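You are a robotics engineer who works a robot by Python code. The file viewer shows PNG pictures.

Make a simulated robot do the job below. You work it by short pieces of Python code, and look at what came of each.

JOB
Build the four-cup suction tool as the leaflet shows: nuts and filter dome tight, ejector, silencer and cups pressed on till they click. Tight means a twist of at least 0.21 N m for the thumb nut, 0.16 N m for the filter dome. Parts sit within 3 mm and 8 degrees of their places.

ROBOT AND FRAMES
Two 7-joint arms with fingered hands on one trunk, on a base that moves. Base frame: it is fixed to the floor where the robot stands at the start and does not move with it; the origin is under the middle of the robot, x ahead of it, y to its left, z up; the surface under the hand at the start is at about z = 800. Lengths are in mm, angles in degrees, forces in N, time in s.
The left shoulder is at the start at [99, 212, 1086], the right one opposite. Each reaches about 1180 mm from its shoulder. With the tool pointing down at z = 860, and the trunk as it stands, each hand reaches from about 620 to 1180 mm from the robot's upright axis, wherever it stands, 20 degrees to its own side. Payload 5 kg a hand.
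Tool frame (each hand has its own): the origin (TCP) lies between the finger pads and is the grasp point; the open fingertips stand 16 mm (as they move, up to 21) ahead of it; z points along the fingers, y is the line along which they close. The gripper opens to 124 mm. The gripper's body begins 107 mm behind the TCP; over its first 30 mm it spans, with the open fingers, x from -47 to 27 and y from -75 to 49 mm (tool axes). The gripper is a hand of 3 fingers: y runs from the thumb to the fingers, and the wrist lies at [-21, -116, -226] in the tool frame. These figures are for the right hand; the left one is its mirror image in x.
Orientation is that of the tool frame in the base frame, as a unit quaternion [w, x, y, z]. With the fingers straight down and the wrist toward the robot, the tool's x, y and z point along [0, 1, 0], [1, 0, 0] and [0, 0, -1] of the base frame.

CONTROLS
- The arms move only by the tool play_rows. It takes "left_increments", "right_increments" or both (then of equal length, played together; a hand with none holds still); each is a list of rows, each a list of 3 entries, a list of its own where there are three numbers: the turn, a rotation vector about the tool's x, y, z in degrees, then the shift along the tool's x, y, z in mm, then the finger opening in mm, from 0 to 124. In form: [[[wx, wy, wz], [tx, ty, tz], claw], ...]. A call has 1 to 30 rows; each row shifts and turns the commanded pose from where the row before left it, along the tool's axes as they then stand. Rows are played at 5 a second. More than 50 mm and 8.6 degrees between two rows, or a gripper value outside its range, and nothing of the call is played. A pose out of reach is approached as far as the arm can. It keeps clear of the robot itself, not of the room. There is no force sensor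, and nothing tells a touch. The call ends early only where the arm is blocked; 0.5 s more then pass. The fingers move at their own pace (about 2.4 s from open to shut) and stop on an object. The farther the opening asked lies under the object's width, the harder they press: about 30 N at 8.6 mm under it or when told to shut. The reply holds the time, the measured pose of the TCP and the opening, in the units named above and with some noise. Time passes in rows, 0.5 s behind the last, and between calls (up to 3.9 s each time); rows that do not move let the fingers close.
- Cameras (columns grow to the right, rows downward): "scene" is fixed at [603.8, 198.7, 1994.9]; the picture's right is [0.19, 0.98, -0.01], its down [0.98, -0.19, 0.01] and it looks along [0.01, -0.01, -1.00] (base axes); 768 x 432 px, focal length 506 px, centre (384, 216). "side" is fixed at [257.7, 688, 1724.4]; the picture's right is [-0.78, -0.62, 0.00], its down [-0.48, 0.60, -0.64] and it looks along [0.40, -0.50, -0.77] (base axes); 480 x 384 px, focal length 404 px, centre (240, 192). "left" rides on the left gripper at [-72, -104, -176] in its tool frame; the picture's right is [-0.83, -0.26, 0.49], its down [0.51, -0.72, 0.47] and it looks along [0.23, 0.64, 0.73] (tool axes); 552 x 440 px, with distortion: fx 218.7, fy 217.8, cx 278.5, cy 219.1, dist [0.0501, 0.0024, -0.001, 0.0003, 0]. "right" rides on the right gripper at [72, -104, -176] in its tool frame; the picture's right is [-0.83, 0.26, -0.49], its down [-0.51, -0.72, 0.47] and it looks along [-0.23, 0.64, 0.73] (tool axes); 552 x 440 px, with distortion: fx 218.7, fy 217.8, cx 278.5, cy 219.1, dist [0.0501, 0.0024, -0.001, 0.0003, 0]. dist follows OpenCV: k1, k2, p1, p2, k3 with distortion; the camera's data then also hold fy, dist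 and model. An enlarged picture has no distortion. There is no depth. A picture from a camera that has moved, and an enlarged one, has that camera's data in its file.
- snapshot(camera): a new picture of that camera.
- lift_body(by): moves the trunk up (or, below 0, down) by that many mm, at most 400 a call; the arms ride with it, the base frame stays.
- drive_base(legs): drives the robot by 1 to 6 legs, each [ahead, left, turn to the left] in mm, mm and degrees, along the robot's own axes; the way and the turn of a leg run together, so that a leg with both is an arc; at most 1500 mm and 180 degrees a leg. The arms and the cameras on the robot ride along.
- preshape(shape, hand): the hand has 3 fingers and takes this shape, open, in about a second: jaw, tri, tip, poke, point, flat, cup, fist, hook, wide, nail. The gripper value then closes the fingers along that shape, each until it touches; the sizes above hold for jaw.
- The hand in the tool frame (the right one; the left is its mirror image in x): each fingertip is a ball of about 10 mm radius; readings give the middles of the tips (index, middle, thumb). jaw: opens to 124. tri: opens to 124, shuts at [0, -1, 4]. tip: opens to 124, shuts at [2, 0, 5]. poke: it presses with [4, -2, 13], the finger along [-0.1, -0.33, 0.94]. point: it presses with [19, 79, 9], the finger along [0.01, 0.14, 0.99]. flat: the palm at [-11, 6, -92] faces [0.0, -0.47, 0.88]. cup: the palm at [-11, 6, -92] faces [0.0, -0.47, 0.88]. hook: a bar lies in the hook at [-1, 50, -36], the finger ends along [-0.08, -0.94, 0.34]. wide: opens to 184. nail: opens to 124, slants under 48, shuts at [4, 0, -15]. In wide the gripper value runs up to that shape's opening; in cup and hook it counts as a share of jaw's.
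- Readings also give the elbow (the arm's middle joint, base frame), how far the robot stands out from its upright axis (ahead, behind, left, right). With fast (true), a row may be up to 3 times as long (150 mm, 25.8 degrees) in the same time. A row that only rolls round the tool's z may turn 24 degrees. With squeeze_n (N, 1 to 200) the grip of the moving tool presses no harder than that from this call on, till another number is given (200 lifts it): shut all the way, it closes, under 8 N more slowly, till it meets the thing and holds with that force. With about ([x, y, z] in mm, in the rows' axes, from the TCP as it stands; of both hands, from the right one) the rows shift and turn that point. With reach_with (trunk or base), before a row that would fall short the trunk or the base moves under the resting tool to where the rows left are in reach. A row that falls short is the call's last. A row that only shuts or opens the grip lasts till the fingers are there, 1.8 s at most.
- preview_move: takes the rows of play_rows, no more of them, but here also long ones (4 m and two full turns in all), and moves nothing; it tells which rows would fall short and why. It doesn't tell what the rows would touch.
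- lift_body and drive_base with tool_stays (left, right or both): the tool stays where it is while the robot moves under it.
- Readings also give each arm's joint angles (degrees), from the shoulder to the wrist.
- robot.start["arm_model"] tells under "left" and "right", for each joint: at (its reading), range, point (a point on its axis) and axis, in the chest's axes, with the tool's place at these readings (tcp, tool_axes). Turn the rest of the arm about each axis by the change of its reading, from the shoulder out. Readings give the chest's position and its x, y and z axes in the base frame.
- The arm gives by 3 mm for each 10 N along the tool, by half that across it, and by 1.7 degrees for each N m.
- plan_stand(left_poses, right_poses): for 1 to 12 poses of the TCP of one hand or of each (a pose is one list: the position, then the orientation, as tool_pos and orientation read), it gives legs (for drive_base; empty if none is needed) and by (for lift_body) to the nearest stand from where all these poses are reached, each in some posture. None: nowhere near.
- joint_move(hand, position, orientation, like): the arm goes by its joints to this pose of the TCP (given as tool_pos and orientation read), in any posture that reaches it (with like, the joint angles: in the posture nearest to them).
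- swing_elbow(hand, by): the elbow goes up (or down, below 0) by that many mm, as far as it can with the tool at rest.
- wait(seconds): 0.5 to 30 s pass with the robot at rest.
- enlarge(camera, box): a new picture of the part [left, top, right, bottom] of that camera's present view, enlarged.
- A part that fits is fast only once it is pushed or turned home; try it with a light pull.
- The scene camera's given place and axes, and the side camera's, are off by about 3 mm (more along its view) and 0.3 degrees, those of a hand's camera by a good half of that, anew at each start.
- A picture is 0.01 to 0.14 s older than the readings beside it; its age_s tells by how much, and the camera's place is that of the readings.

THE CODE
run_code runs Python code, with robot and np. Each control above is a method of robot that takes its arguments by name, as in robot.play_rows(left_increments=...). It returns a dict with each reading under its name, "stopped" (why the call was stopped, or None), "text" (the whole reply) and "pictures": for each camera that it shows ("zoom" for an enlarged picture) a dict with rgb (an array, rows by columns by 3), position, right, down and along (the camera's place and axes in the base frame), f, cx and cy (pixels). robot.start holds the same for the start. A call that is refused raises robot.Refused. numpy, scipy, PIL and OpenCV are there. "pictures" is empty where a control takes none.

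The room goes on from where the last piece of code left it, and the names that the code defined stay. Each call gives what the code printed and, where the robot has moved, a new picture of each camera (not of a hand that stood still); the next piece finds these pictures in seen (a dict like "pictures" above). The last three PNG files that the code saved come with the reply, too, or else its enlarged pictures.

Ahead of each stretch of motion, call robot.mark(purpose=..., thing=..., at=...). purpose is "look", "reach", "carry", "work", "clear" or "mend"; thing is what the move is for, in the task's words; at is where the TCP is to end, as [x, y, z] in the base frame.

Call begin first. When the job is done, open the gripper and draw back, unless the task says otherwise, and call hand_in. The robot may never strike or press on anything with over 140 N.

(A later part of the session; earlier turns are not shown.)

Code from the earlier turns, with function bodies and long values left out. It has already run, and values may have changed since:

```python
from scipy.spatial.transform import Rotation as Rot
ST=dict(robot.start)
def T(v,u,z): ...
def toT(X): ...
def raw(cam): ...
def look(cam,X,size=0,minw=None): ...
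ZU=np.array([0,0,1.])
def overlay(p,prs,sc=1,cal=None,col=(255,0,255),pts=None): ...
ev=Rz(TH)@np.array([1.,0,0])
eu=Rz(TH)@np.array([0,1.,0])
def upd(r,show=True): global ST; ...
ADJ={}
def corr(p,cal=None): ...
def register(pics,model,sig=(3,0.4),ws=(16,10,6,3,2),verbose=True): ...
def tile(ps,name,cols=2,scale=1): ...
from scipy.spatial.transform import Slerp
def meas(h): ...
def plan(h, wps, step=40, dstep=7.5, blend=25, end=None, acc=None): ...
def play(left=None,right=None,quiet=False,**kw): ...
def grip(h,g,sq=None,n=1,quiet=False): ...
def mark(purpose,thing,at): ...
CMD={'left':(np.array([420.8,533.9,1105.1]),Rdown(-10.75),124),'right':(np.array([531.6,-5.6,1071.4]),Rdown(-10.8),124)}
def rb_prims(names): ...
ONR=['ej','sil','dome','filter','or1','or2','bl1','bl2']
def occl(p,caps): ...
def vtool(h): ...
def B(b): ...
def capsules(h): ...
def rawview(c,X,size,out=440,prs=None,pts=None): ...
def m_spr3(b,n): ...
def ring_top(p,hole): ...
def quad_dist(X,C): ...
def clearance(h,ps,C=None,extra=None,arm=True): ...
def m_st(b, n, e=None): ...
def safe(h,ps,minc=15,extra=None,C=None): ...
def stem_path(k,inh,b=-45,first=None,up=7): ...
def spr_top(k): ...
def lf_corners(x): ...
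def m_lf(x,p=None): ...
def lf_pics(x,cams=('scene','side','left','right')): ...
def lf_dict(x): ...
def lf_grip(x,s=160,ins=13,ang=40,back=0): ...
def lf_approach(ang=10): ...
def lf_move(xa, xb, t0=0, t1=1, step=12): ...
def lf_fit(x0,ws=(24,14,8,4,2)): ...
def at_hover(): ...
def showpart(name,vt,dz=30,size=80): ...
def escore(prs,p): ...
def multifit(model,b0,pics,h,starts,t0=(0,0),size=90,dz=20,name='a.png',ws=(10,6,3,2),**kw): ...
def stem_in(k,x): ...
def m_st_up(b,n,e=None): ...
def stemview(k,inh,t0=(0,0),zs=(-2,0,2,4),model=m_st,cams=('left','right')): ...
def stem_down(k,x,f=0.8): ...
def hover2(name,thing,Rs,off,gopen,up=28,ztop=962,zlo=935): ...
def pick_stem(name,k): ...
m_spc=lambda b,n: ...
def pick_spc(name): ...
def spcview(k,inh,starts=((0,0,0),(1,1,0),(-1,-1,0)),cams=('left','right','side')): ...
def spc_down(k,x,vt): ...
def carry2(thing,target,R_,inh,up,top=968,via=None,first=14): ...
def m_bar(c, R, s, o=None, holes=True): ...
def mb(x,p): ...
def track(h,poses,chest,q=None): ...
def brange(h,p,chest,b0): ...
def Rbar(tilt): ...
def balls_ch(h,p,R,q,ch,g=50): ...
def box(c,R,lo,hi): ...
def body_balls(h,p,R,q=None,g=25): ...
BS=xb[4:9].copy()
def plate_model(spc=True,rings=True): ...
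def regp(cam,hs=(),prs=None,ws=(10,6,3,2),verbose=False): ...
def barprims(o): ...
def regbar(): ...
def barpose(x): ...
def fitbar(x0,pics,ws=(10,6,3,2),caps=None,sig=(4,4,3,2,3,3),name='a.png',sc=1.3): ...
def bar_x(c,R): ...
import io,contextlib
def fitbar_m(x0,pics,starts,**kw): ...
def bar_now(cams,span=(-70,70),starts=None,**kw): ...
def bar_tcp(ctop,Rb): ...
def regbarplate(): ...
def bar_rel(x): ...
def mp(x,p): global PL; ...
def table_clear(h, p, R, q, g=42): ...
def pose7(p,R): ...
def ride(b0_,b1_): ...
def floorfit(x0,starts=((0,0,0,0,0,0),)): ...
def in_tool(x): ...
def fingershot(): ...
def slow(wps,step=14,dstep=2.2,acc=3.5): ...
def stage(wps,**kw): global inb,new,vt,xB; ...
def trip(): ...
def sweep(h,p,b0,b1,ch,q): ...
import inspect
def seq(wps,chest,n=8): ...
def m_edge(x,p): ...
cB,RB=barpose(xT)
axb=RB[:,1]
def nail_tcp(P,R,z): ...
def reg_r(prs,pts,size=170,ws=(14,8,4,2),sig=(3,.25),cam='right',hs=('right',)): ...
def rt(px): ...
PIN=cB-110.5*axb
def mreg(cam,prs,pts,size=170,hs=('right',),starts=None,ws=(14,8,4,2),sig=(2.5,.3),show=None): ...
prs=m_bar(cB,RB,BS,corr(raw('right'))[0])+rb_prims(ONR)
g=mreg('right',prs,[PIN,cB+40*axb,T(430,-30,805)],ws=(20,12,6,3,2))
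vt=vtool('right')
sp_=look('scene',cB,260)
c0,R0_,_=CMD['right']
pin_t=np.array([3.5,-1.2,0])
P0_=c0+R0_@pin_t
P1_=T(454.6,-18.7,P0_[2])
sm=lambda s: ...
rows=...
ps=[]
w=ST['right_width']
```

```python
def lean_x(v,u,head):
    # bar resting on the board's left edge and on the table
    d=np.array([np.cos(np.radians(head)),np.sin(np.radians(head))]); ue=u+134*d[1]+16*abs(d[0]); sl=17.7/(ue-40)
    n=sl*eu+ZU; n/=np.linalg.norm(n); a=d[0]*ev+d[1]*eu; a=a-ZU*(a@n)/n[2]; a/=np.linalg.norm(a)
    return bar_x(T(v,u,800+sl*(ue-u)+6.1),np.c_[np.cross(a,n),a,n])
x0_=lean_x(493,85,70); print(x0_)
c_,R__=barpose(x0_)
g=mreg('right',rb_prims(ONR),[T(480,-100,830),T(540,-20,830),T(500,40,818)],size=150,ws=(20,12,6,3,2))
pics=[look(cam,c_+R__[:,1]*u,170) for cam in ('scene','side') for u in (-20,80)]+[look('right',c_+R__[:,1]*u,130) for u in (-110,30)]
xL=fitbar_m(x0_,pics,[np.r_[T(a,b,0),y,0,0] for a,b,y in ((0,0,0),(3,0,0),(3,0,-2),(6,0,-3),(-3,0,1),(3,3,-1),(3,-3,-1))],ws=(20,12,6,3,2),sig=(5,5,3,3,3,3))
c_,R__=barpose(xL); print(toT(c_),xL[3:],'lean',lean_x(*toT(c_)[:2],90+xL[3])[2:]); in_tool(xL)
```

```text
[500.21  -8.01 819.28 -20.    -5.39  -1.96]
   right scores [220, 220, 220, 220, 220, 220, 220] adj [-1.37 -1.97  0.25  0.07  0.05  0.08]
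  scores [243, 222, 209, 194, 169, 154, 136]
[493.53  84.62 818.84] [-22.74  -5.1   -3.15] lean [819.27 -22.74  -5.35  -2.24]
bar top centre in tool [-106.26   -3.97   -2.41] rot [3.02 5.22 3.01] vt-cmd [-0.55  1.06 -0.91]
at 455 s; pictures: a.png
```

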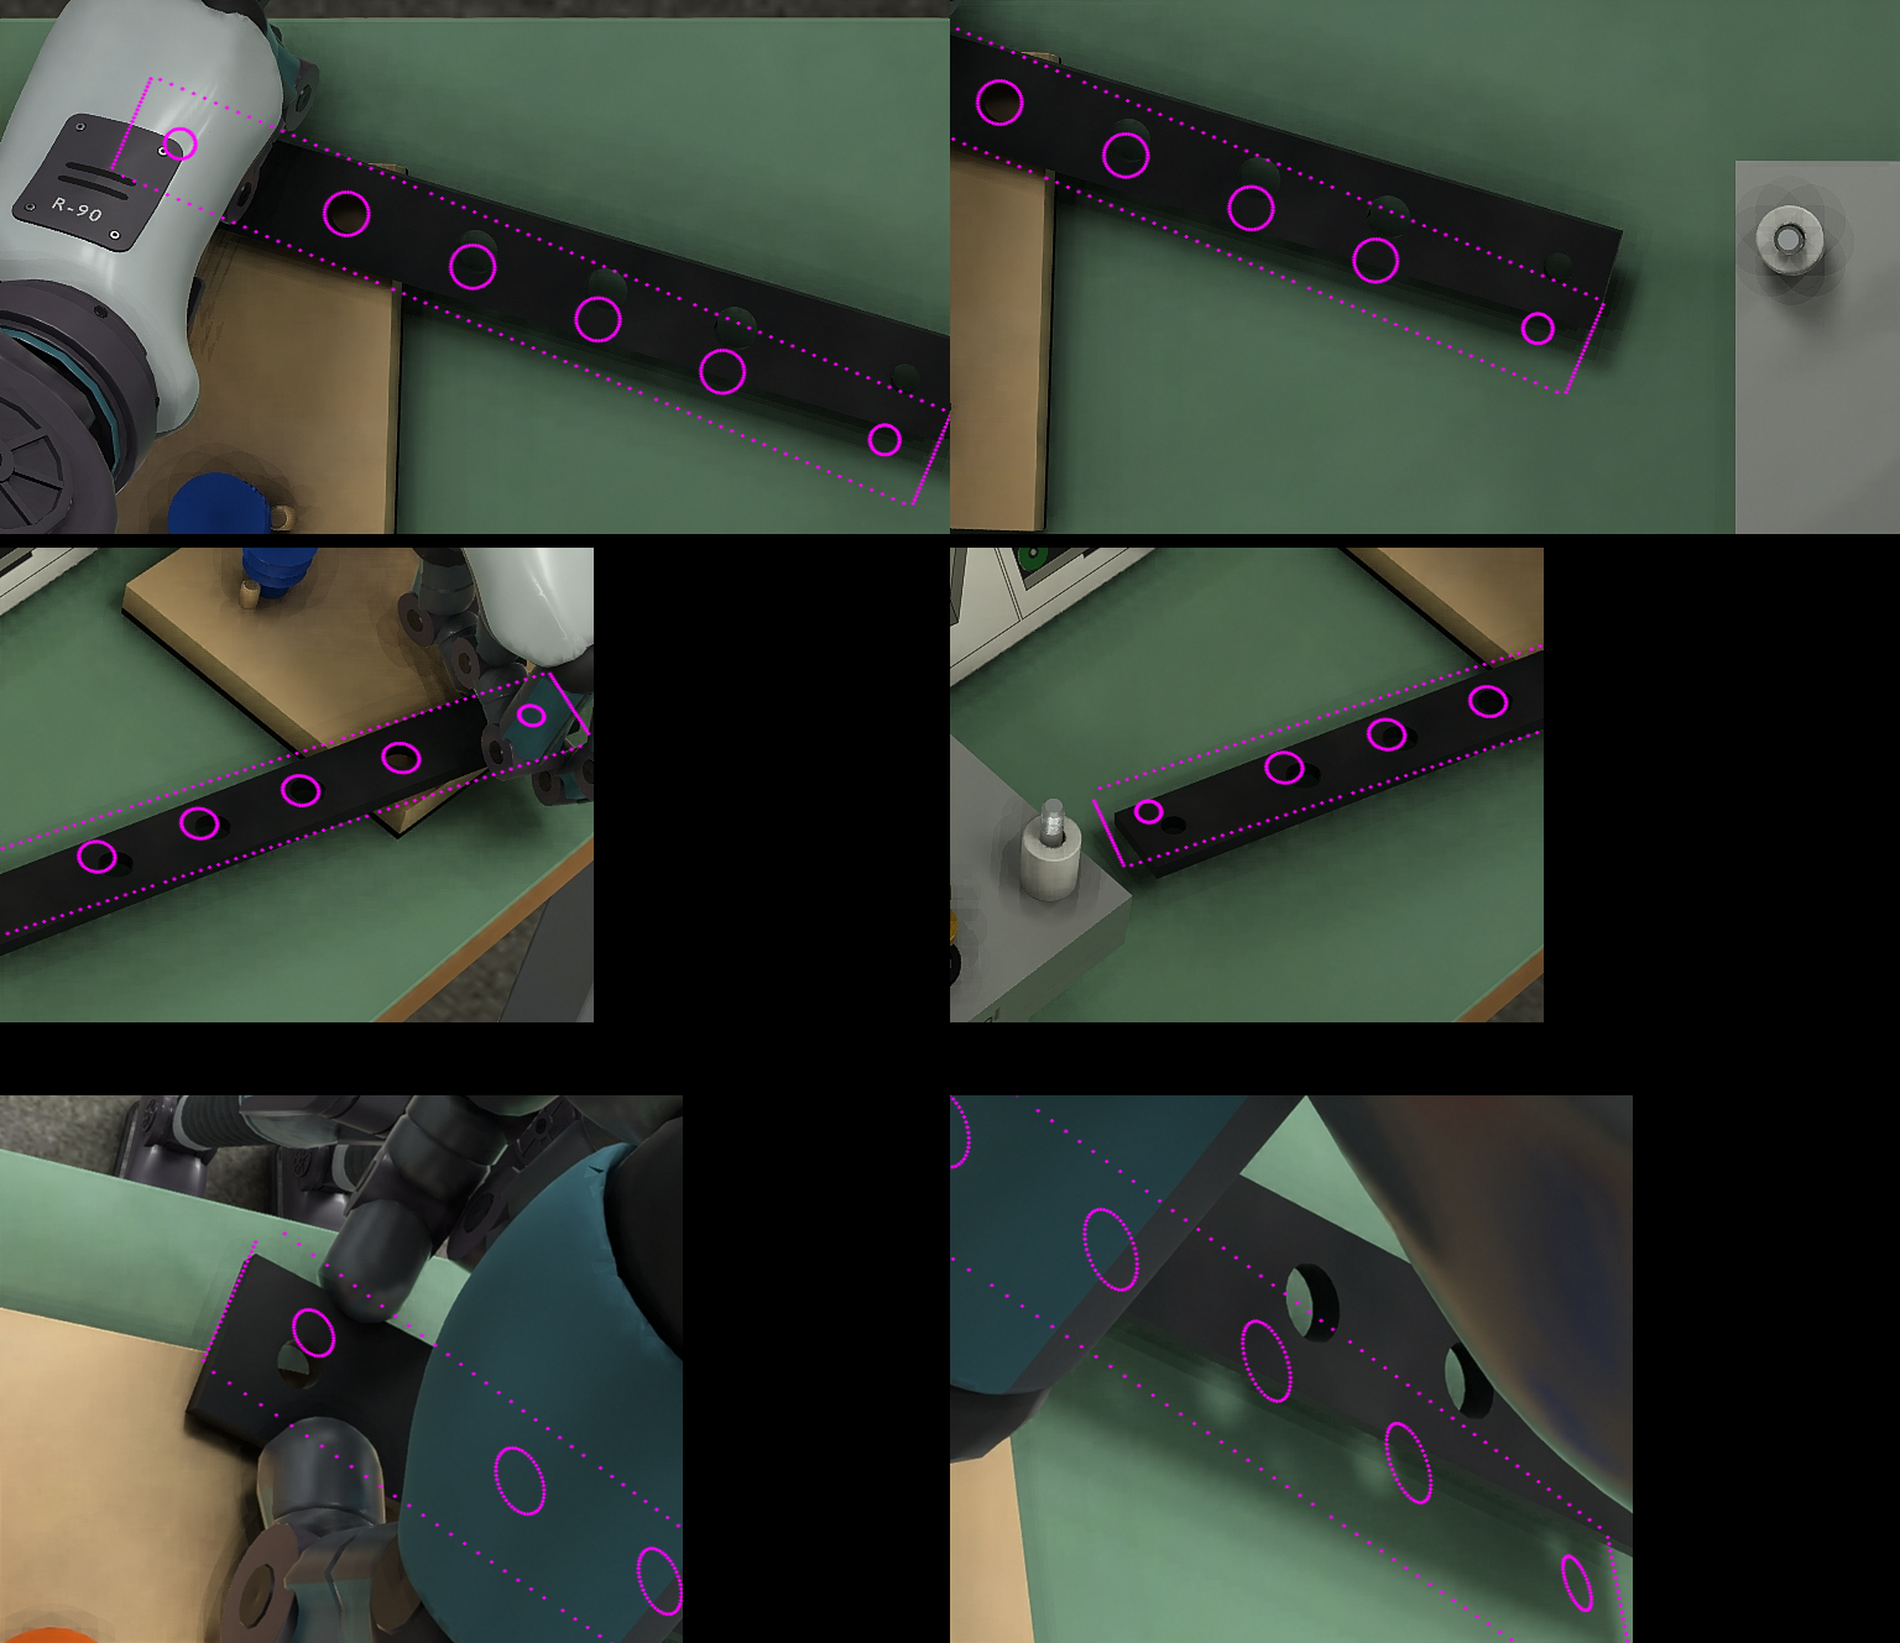

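```python
x0_=lean_x(485,87.5,73.3)
xL=fitbar_m(x0_,pics,[np.r_[T(a,b,0),y,0,0] for a,b,y in ((0,0,0),(1.5,0,0),(-1.5,0,0),(0,1.5,0),(0,-1.5,0),(0,0,1),(0,0,-1))],ws=(12,6,3,2),sig=(5,5,3,3,3,3))
c_,R__=barpose(xL); print(toT(c_),xL[3:],'lean',lean_x(*toT(c_)[:2],90+xL[3])[2:]); in_tool(xL)
for a in (-16,16):
    for b in (134,-47): print(a,b,toT(c_+R__@np.array([a,b,-6.15])))
```

```text
scores [524, 518, 516, 503, 498, 495, 493]
[486.6   86.57 819.23] [-16.49  -5.29  -0.56] lean [819.21 -16.49  -5.4   -1.59]
bar top centre in tool [-105.76    3.21   -2.8 ] rot [ 0.71  5.31 -3.24] vt-cmd [-0.55  1.06 -0.91]
-16 134 [509.07 218.47 800.6 ]
-16 -47 [457.85  45.67 817.28]
16 134 [539.76 209.41 800.91]
16 -47 [488.54  36.61 817.59]
at 455 s; pictures: a.png
```

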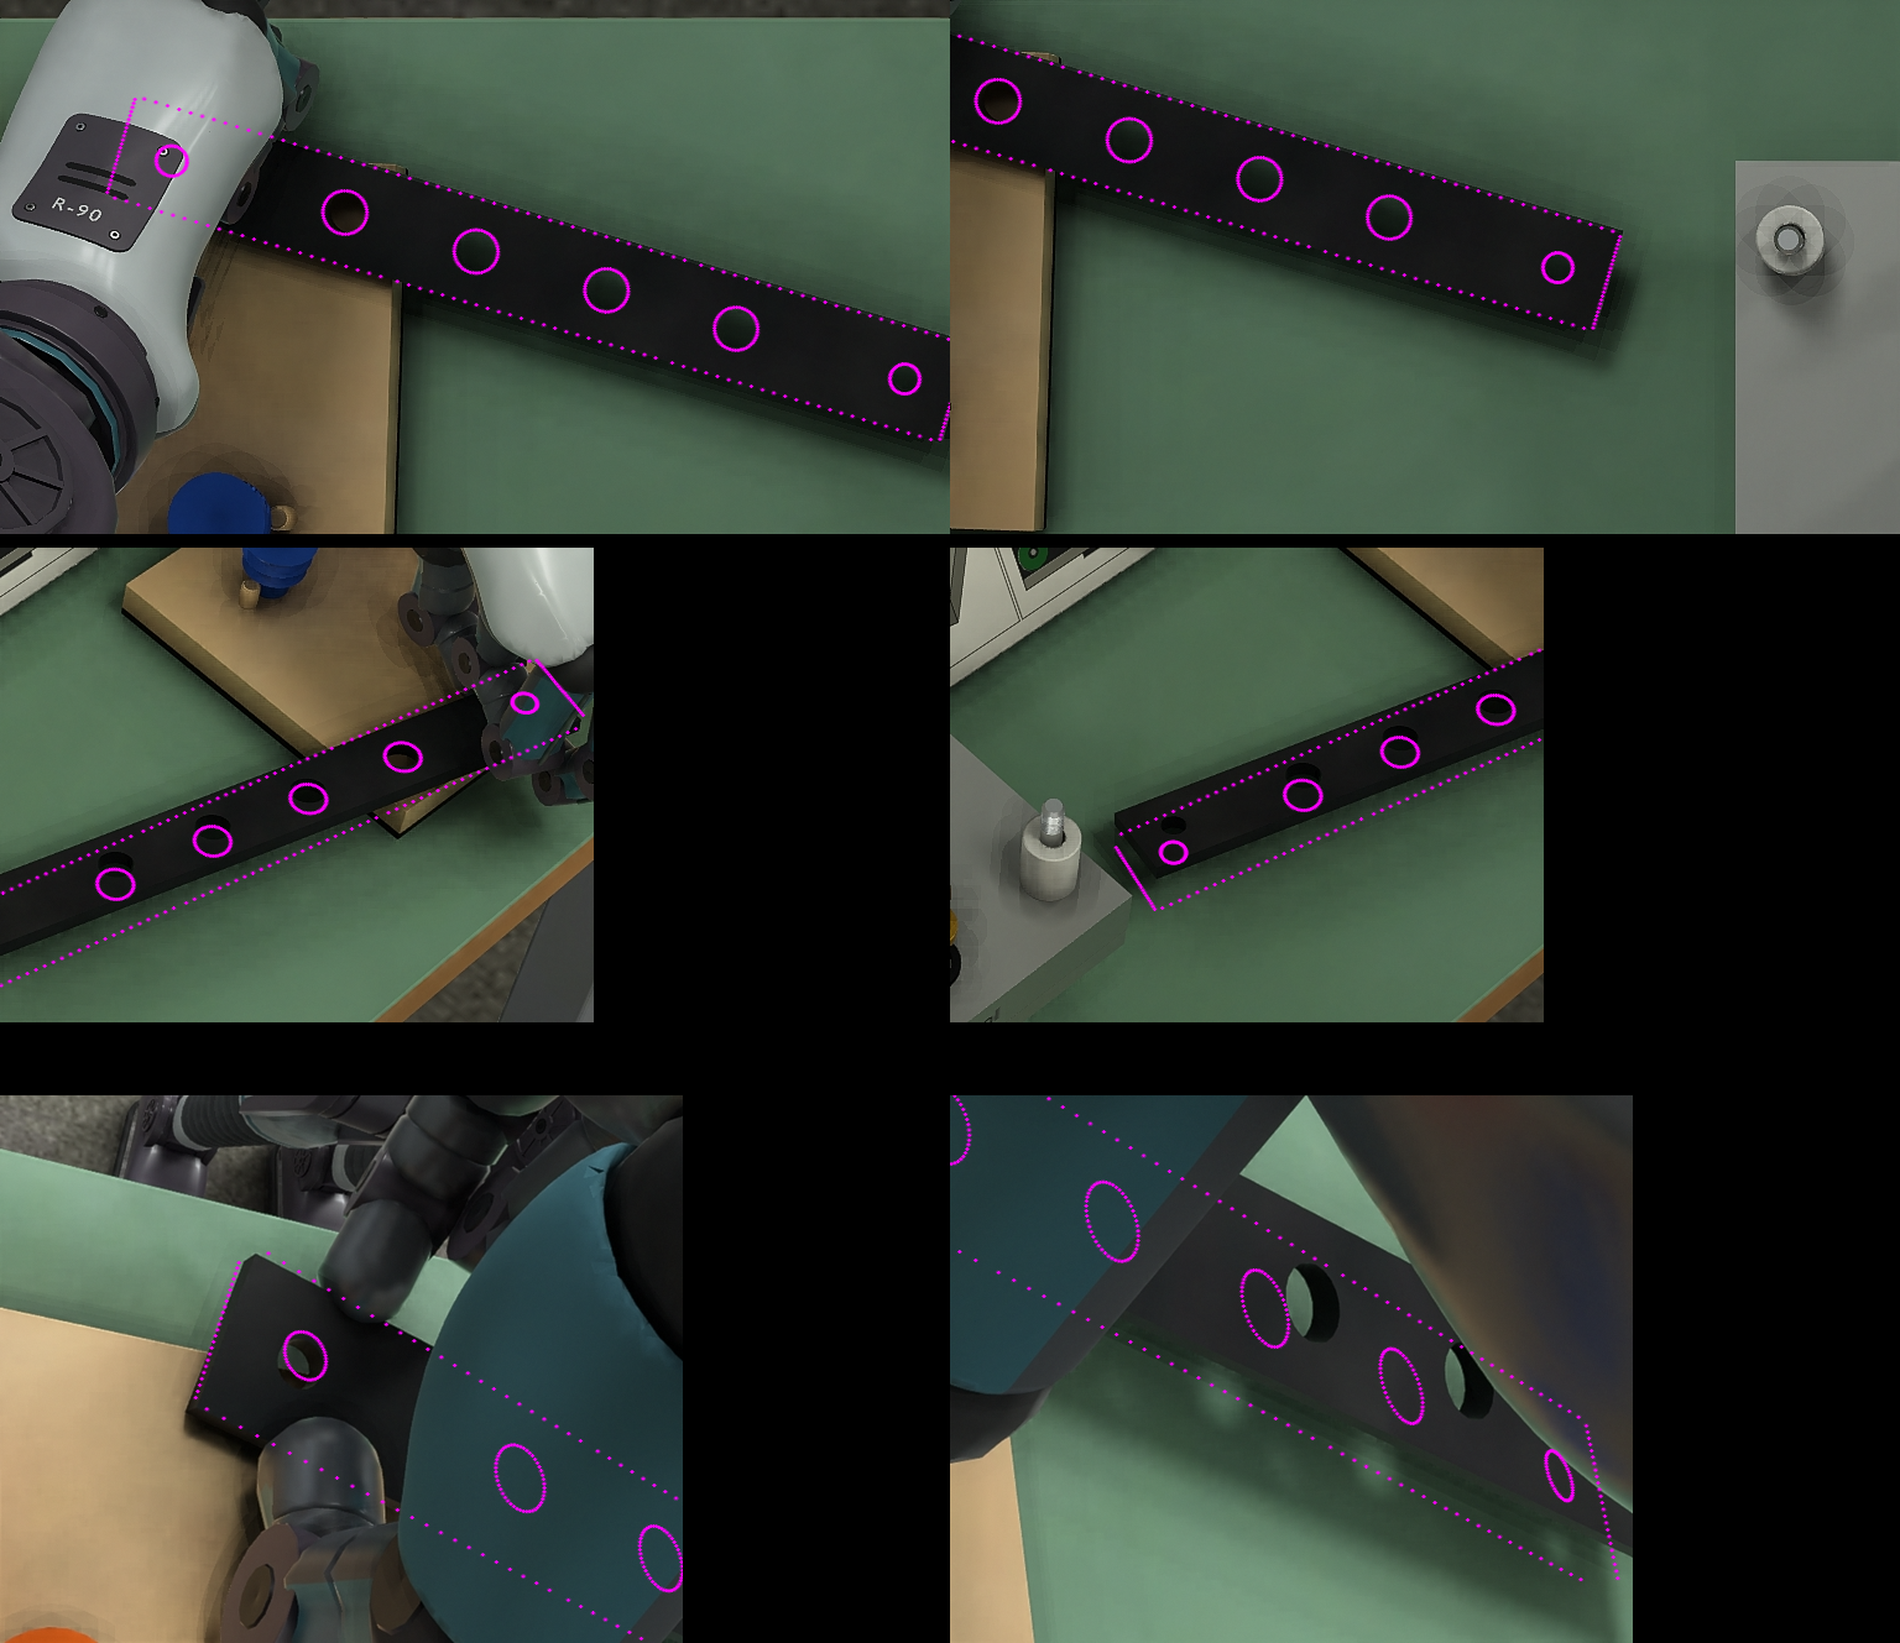

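```python
xL=fitbar_m(xL+[0,0,0,0,0,0],pics,[np.r_[T(0,0.15*z,z),0,z/0.85/0.95*0.95,0] for z in (3,4,5,6)]+[np.r_[T(0,1,4),0,5.2,r] for r in (-2,2)],ws=(14,8,4,2),sig=(5,5,4,3,4,4))
c_,R__=barpose(xL); print(toT(c_),xL[3:]); in_tool(xL)
for a in (-16,16):
    for b in (134,-47,-134): print(a,b,toT(c_+R__@np.array([a,b,-6.15])))
```

```text
scores [1205, 1202, 1201, 1201, 1200, 1112]
[487.1   87.81 826.78] [-16.49  -0.02  10.75]
bar top centre in tool [-107.1     3.16  -10.34] rot [-10.74   0.36  -3.22] vt-cmd [-0.55  1.06 -0.91]
-16 134 [508.95 221.08 823.68]
-16 -47 [457.59  47.53 823.73]
-16 -134 [432.9  -35.9  823.76]
16 134 [539.1  212.16 817.71]
16 -47 [487.73  38.6  817.76]
16 -134 [463.04 -44.82 817.79]
at 455 s; pictures: a.png
```

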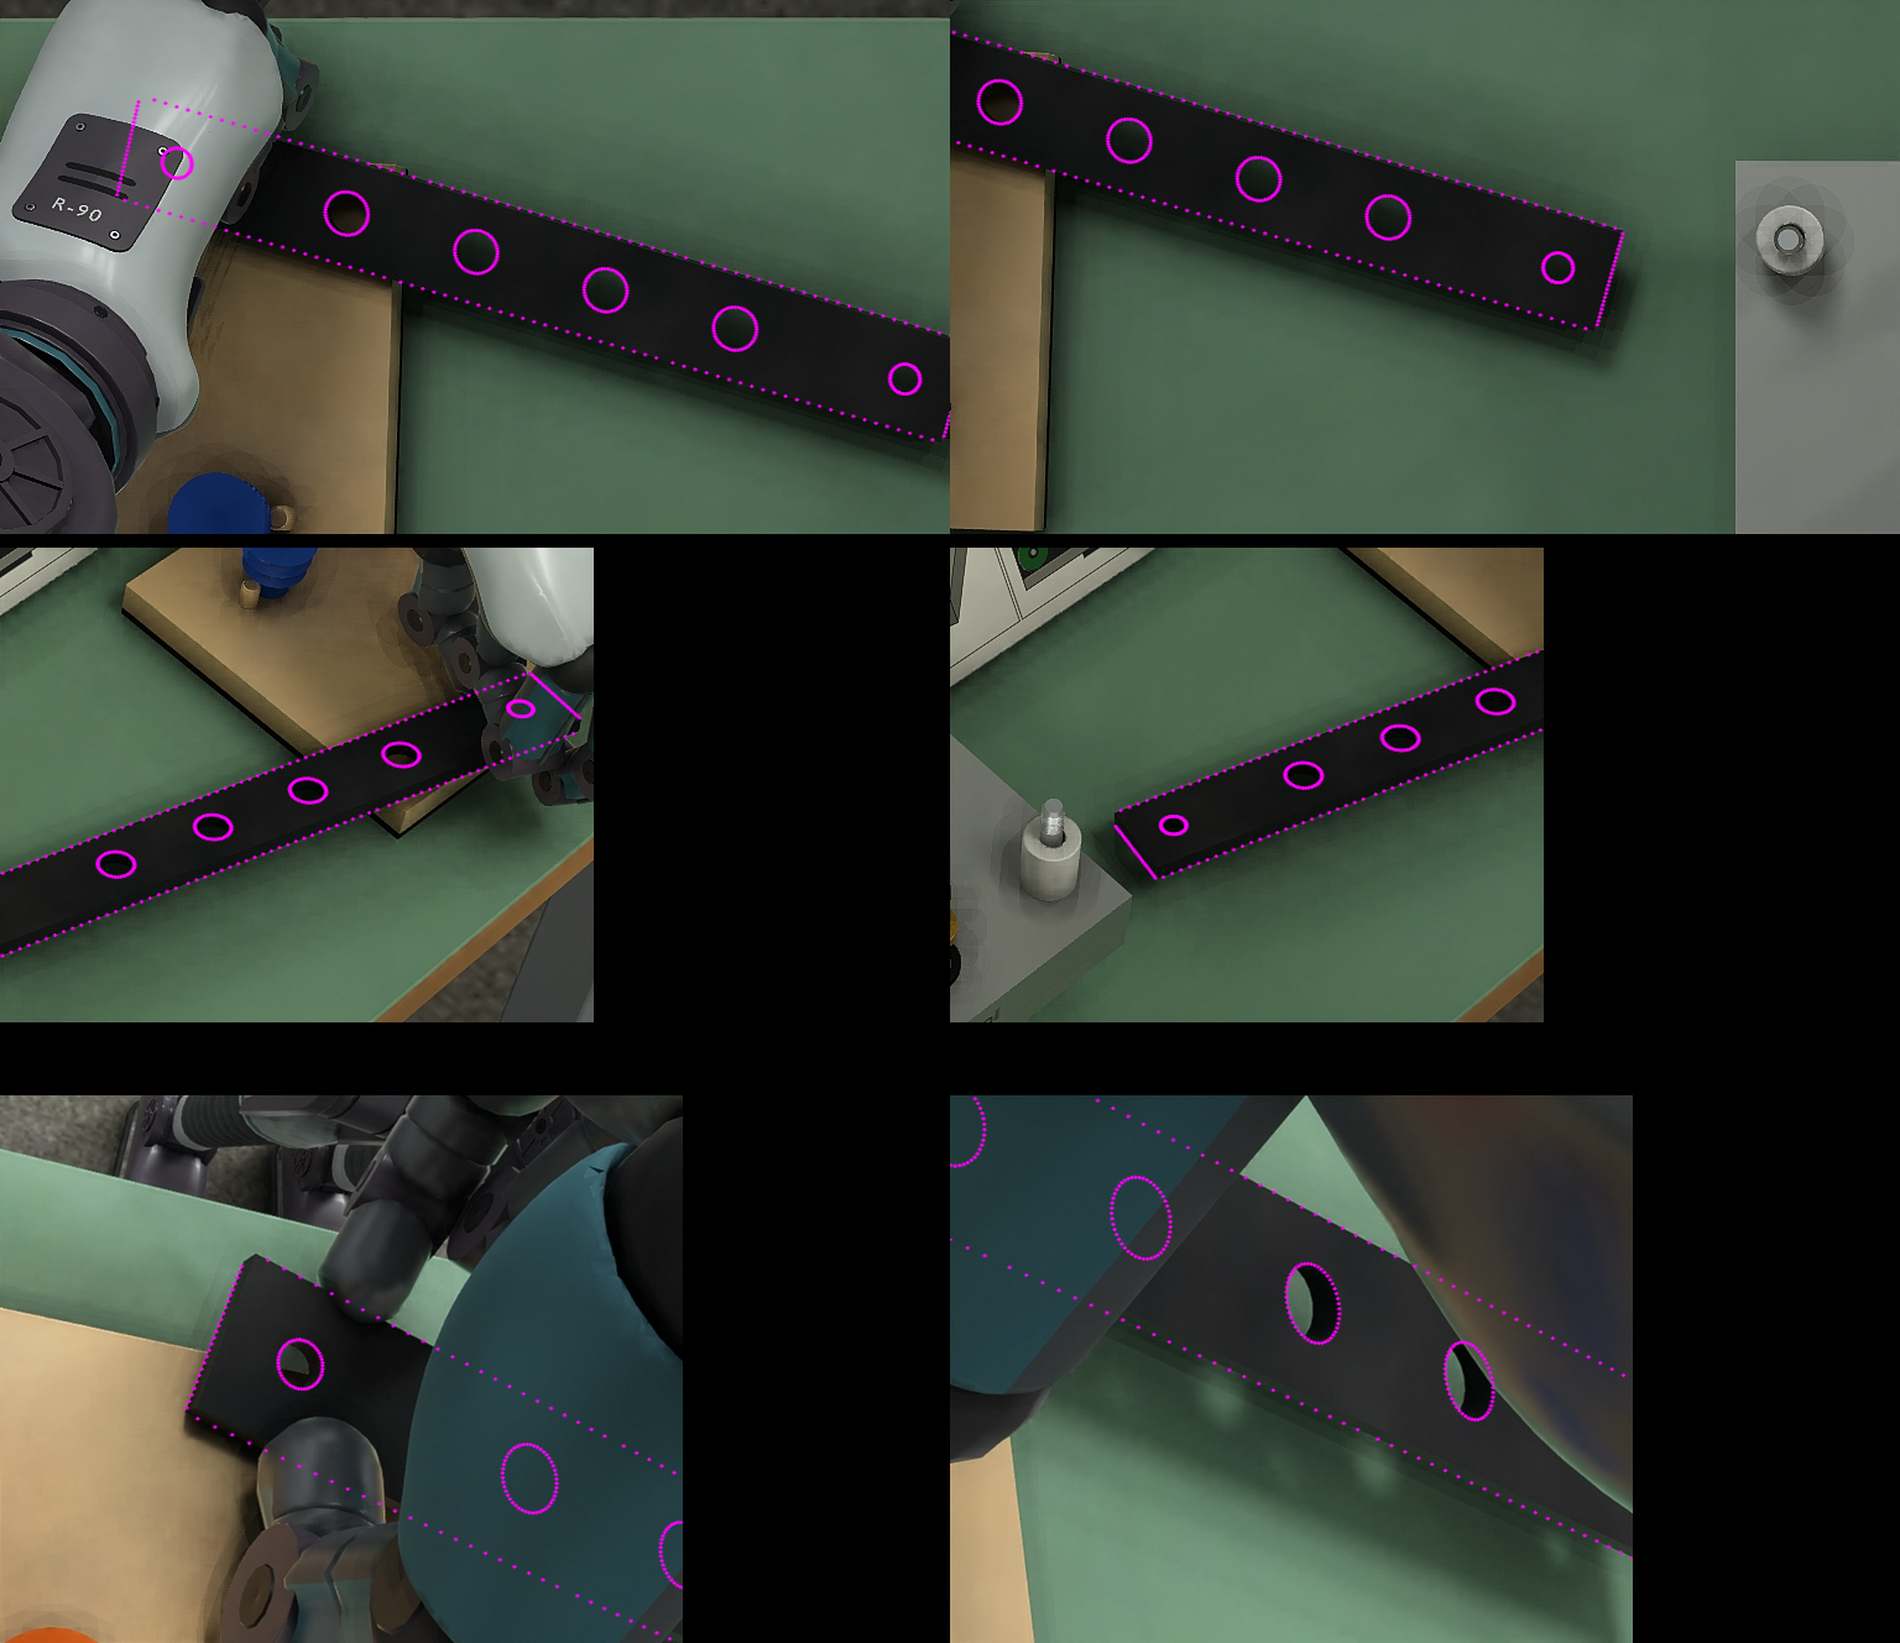

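```python
c0,R0_,_=CMD['right']; d=T(2.5,0,0)
mark('mend','black bar',T(487,87,872))
play(right=[(c0+d*s+[0,0,z],R0_,0) for s,z in ((.3,2),(.6,4),(.9,5.5),(1,6.5))],quiet=True)
grip('right',42,n=1,quiet=True)
c1=CMD['right'][0]
ps=plan('right',[(c1+[0,0,32],None,42),(T(487,87,872),B(163.5),42)],step=22,dstep=4,blend=15,end=5,acc=8)
safe('right',ps); play(right=ps)
x0_=lean_x(488,87,73.5); c_,R__=barpose(x0_)
g=mreg('right',rb_prims(ONR),[T(480,-100,830),T(540,-20,830),T(500,40,818)],size=150,ws=(20,12,6,3,2))
pics=[look(cam,c_+R__[:,1]*u,170) for cam in ('scene','side') for u in (-70,80)]+[look('right',c_+R__[:,1]*u,130) for u in (-100,-20)]
xL=fitbar_m(x0_,pics,[np.r_[T(a,b,0),y,0,0] for a,b,y in ((0,0,0),(2,0,0),(-2,0,0),(0,2,0),(0,-2,0),(0,0,1.5),(0,0,-1.5))],ws=(16,10,6,3,2),sig=(5,5,3,3,3,3))
c_,R__=barpose(xL); print(toT(c_),xL[3:],'lean',lean_x(*toT(c_)[:2],90+xL[3])[2:]); in_tool(xL)
```

```text
n 8 clear (np.float64(105.6), 7, 14) | every row is in reach right fingertips at the last pose, as now bent (base frame): [[468.0, 9.0, 885.0], [507.
right t459.6 pos [496.3  -4.  869.2] yaw 152.8 err [ 1.61  0.93 -2.8 ] [ 0.17  0.37 -0.03] w 42.3 tips [[3.1, 31.4, -15.4], [-12.7, -4.5, -56.9], [2.5, -31.6, -15.4]] q [120, 56, -80, 105, 123, -109, -107]
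   right scores [180, 180, 179, 179, 179, 179, 178] adj [-2.25 -1.15  1.53  0.11  0.02  0.06]
  scores [1108, 1108, 1108, 1107, 1107, 1106, 1106]
[486.4   89.03 819.01] [-15.5   -5.51  -1.05] lean [819.04 -15.5   -5.34  -1.48]
bar top centre in tool [-0.7  -0.63 49.55] rot [ 1.54  5.36 -1.03] vt-cmd [-0.69  1.71 -3.44]
at 460 s; pictures: scene, right, side, a.png
```

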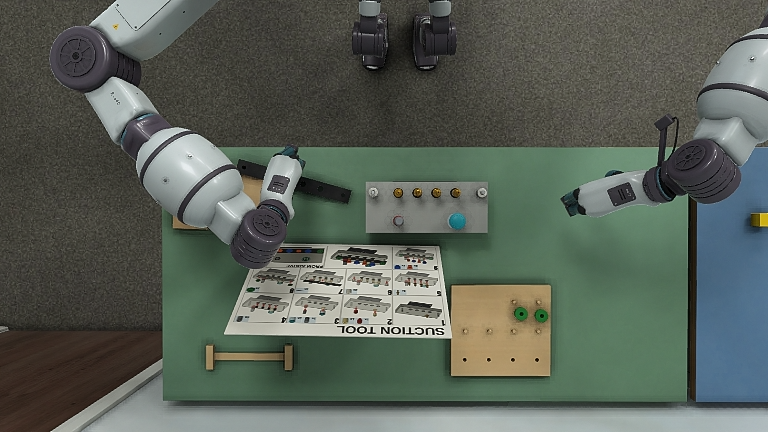

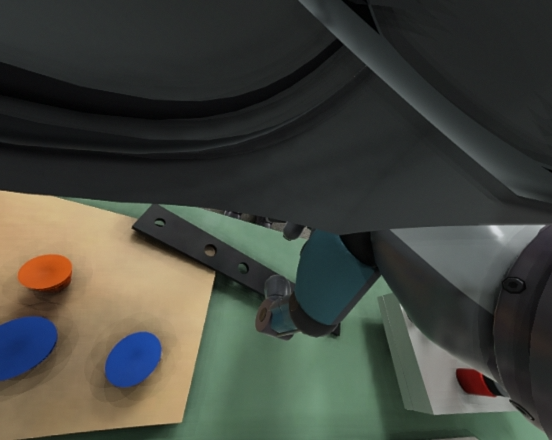

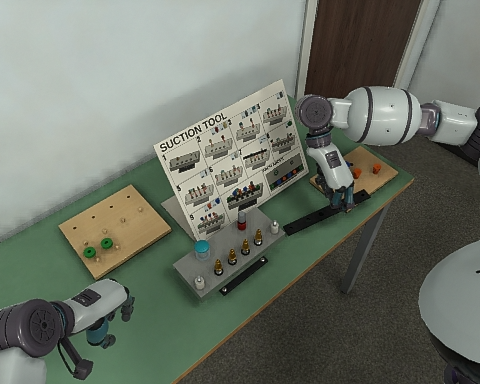

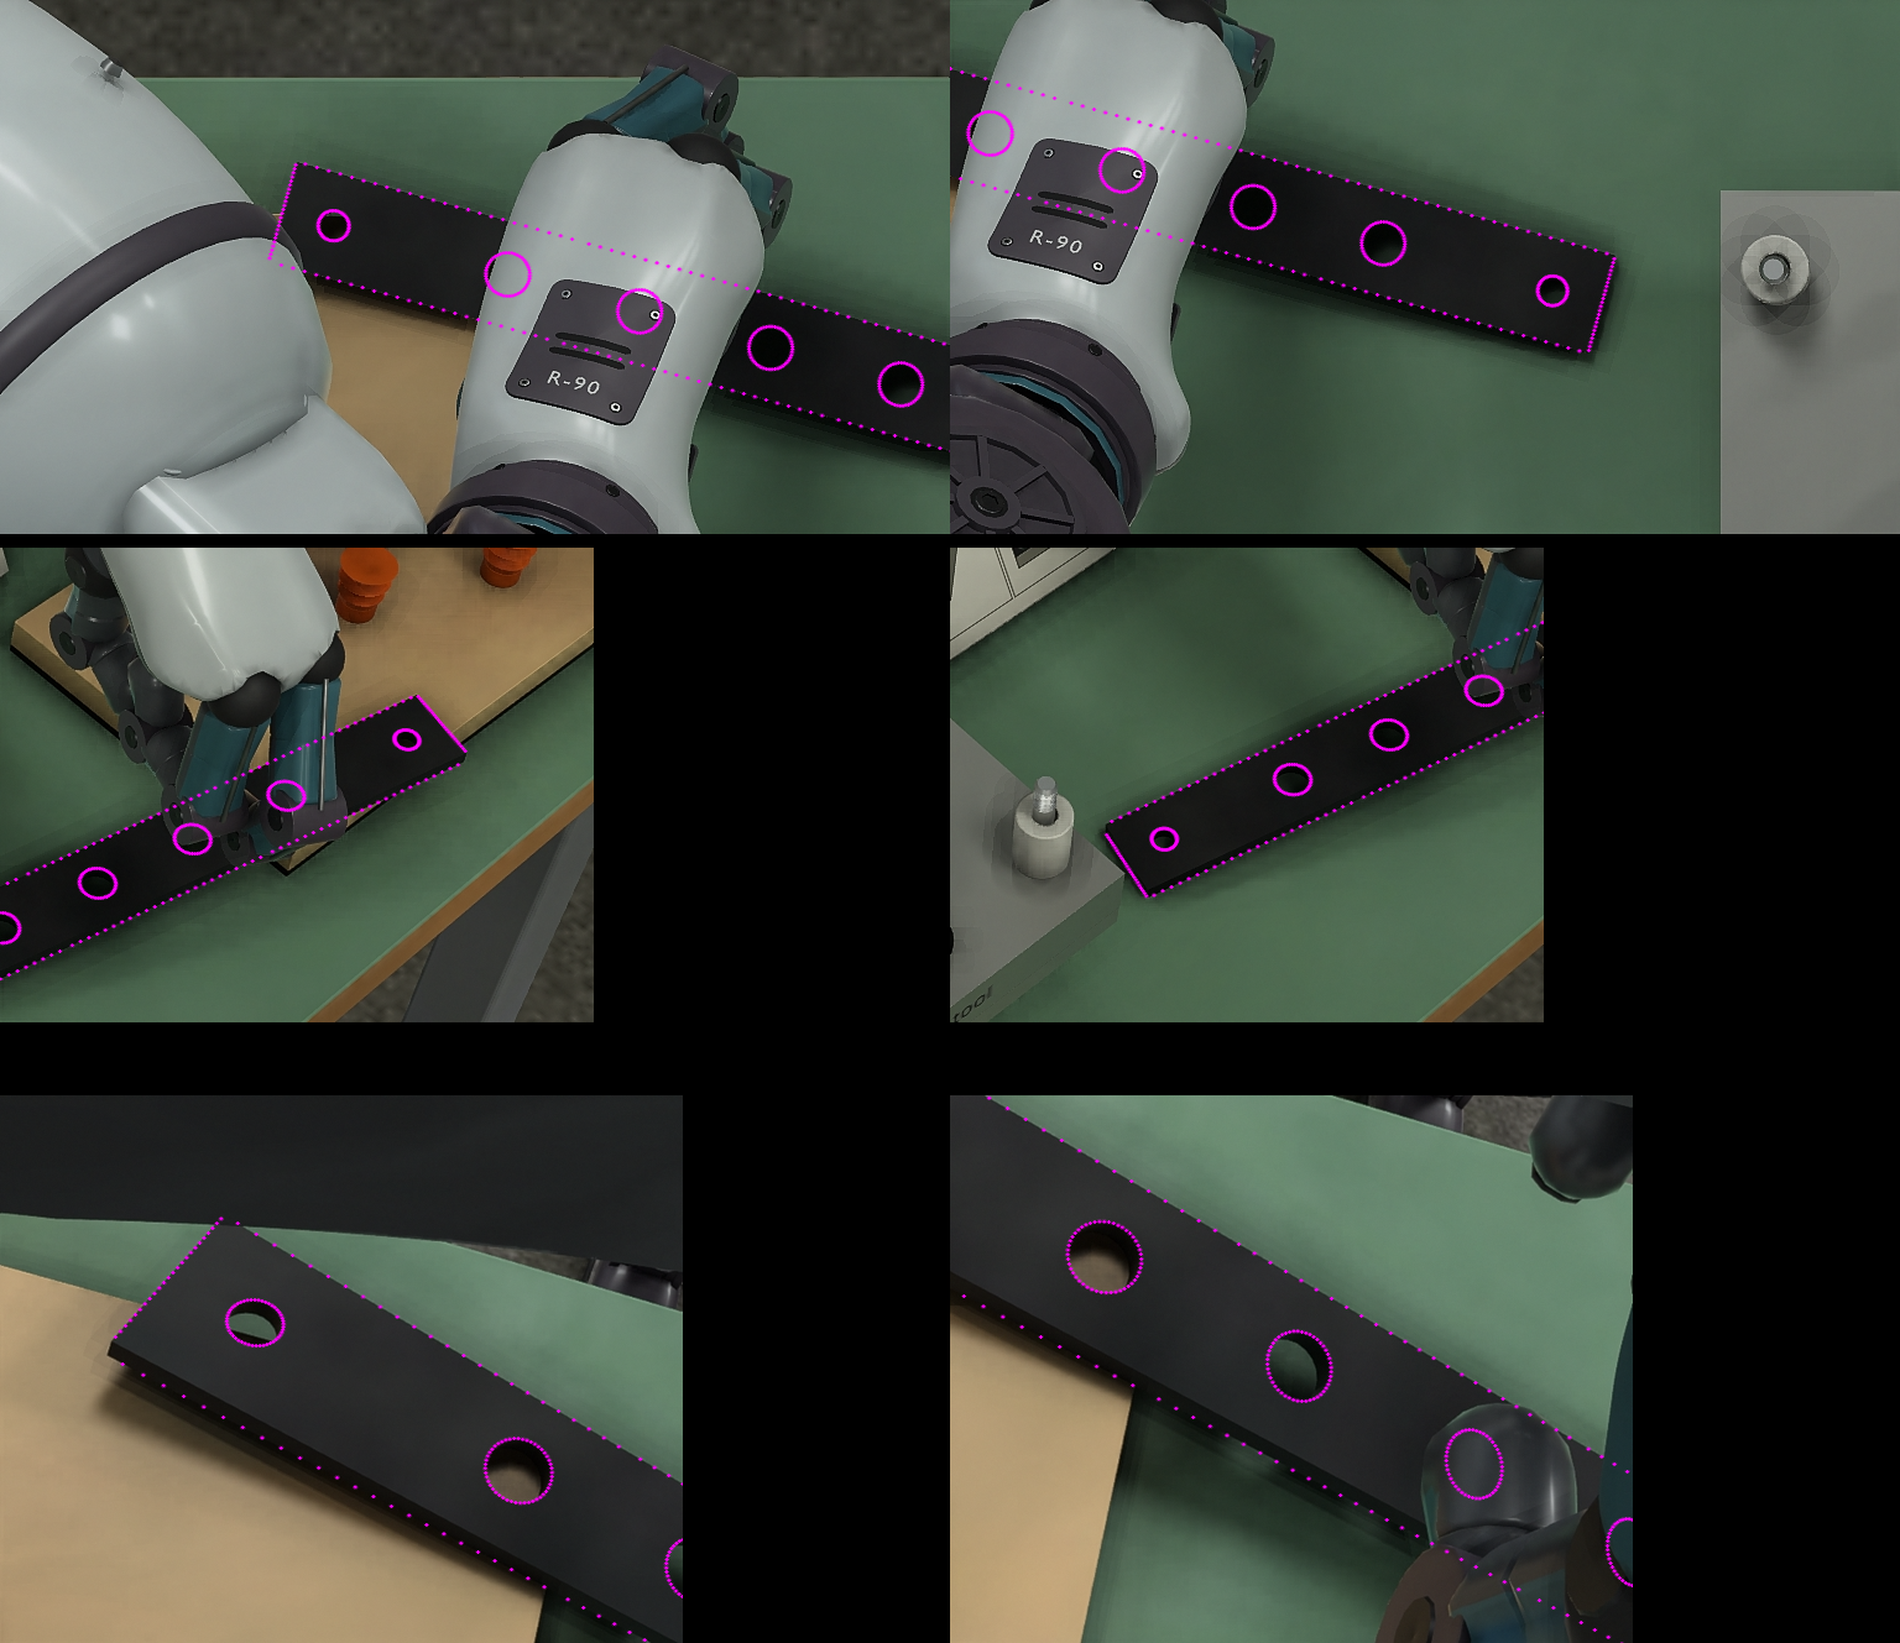

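```python
cB,RB=barpose(xL)
Mb=np.array([[0,1,0],[-1,0,0],[0,0,1.]])
Rg_=np.c_[-RB[:,1],-RB[:,0],-RB[:,2]]; print(np.linalg.det(Rg_), toT(Rg_.T))
Rg_=Rg_@Rot.from_rotvec(np.radians([-0.7,0,0])).as_matrix()
print('bar normal in tool',Rg_.T@-RB[:,2])
tips=np.array([[12.5,26,5.2],[-12.5,26,5.0],[0,-27,3.9]])
gp=cB-Rg_@np.array([0,-0.5,0]); low=min((gp+Rg_@t)[2]-r for t,r in zip(tips,(10.2,10.2,10.8))); gp=gp+RB[:,2]*(800.1-low)
print('grip',toT(gp),'ball depth under bar bottom',[round(-((gp+Rg_@t-cB)@RB[:,2])-BS[2],2) for t in tips])
eo=vtool('right')[0]-CMD['right'][0]; print(toT(eo))
mark('reach','black bar',gp)
upd(robot.preshape(shape='tri',hand='right')); CMD['right']=(CMD['right'][0],CMD['right'][1],124.)
print(ST['right_width'],ST['right_fingertips'],toT(meas('right')[0]-CMD['right'][0]))
c0,R0_,_=CMD['right']; hv=gp+RB[:,2]*9-eo*[1,1,0.6]
sl_=Slerp([0,1],Rot.from_matrix([R0_,Rg_]))
ss=np.array([.04,.12,.24,.38,.53,.68,.8,.9,.96,1])
ps=[(c0+(hv-c0)*s,sl_(min(1,s*1.3)).as_matrix(),45) for s in ss]
safe('right',ps); play(right=ps)
```

```text
1.0 [[-0.27 -0.96  0.1 ]
 [-0.96  0.27 -0.02]
 [-0.01 -0.1  -1.  ]]
bar normal in tool [ 0.   -0.01  1.  ]
grip [485.9   88.93 816.65] ball depth under bar bottom [np.float64(1.09), np.float64(0.89), np.float64(0.44)]
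[-1.    1.55 -3.44]
111.6 [[10.7, 69.7, 4.1], [-13.8, 63.2, 5.1], [1.3, -69.8, 3.0]] [ 1.57  0.94 -2.4 ]
  n 10 clear (np.float64(78.3), 9, 14) | every row is in reach right fingertips at the last pose, as now bent (base frame): [[427.0, 19.0, 822.0], [438
right t463.3 pos [496.6  -0.7 825.6] yaw 153.7 err [ 1.71  2.99 -2.07] [ 0.24  0.26 -0.06] w 45.7 tips [[12.3, 31.9, 4.5], [-12.1, 31.9, 5.3], [-1.0, -33.1, 2.8]] q [121, 53, -87, 104, 119, -107, -107]
at 463 s; pictures: scene, right, side
```

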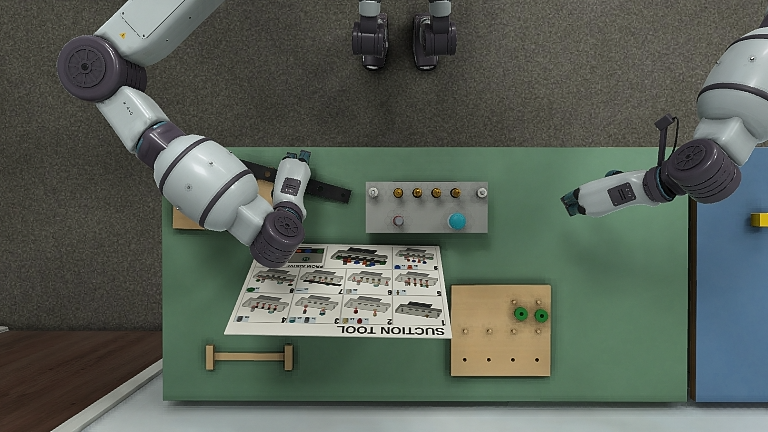

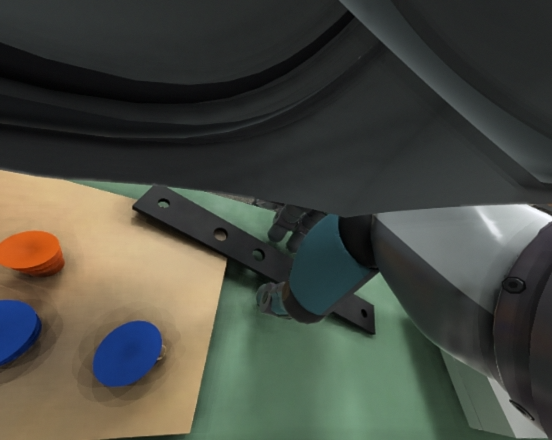

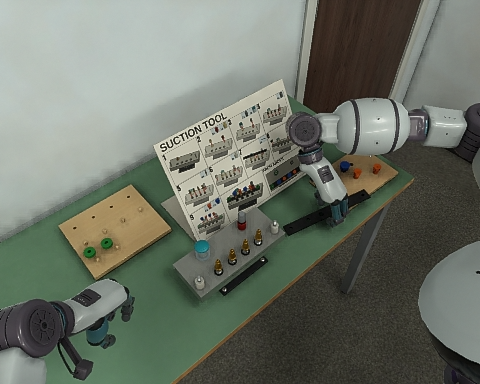

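```python
prs=m_bar(cB,RB,BS,corr(raw('right'))[0])+rb_prims(ONR)
g=mreg('right',prs,[cB-RB[:,1]*80,cB+RB[:,1]*40,T(540,-10,830)],size=140,ws=(20,12,6,3,2))
vt=vtool('right'); print('vt-cmd',toT(vt[0]-CMD['right'][0]),'rot',np.degrees(Rot.from_matrix(vt[1]@CMD['right'][1].T).as_rotvec())); print('bar in tool',vt[1].T@(cB-vt[0]),'want',Rg_.T@(cB-gp))
def gam(im,g=0.6): return np.clip((np.asarray(im['rgb'] if isinstance(im,dict) else im)/255.)**g*255,0,255).astype(np.uint8)
tile([overlay(p,prs) for p in g[:2]]+[gam(rawview('left',cB+[0,0,15],130,552)),gam(rawview('side',cB+[0,0,15],130,552)),gam(look('right',cB,90))],'a.png',cols=3,scale=1.1)
```

```text
right scores [400, 400, 400, 400, 400, 400, 400] adj [-1.89 -1.    1.21  0.1  -0.05  0.02]
vt-cmd [-0.94  1.79 -2.41] rot [ 0.25  0.24 -0.05]
bar in tool [ 0.28 -0.63  6.3 ] want [ 0.   -0.47 -2.36]
at 463 s; pictures: a.png
```

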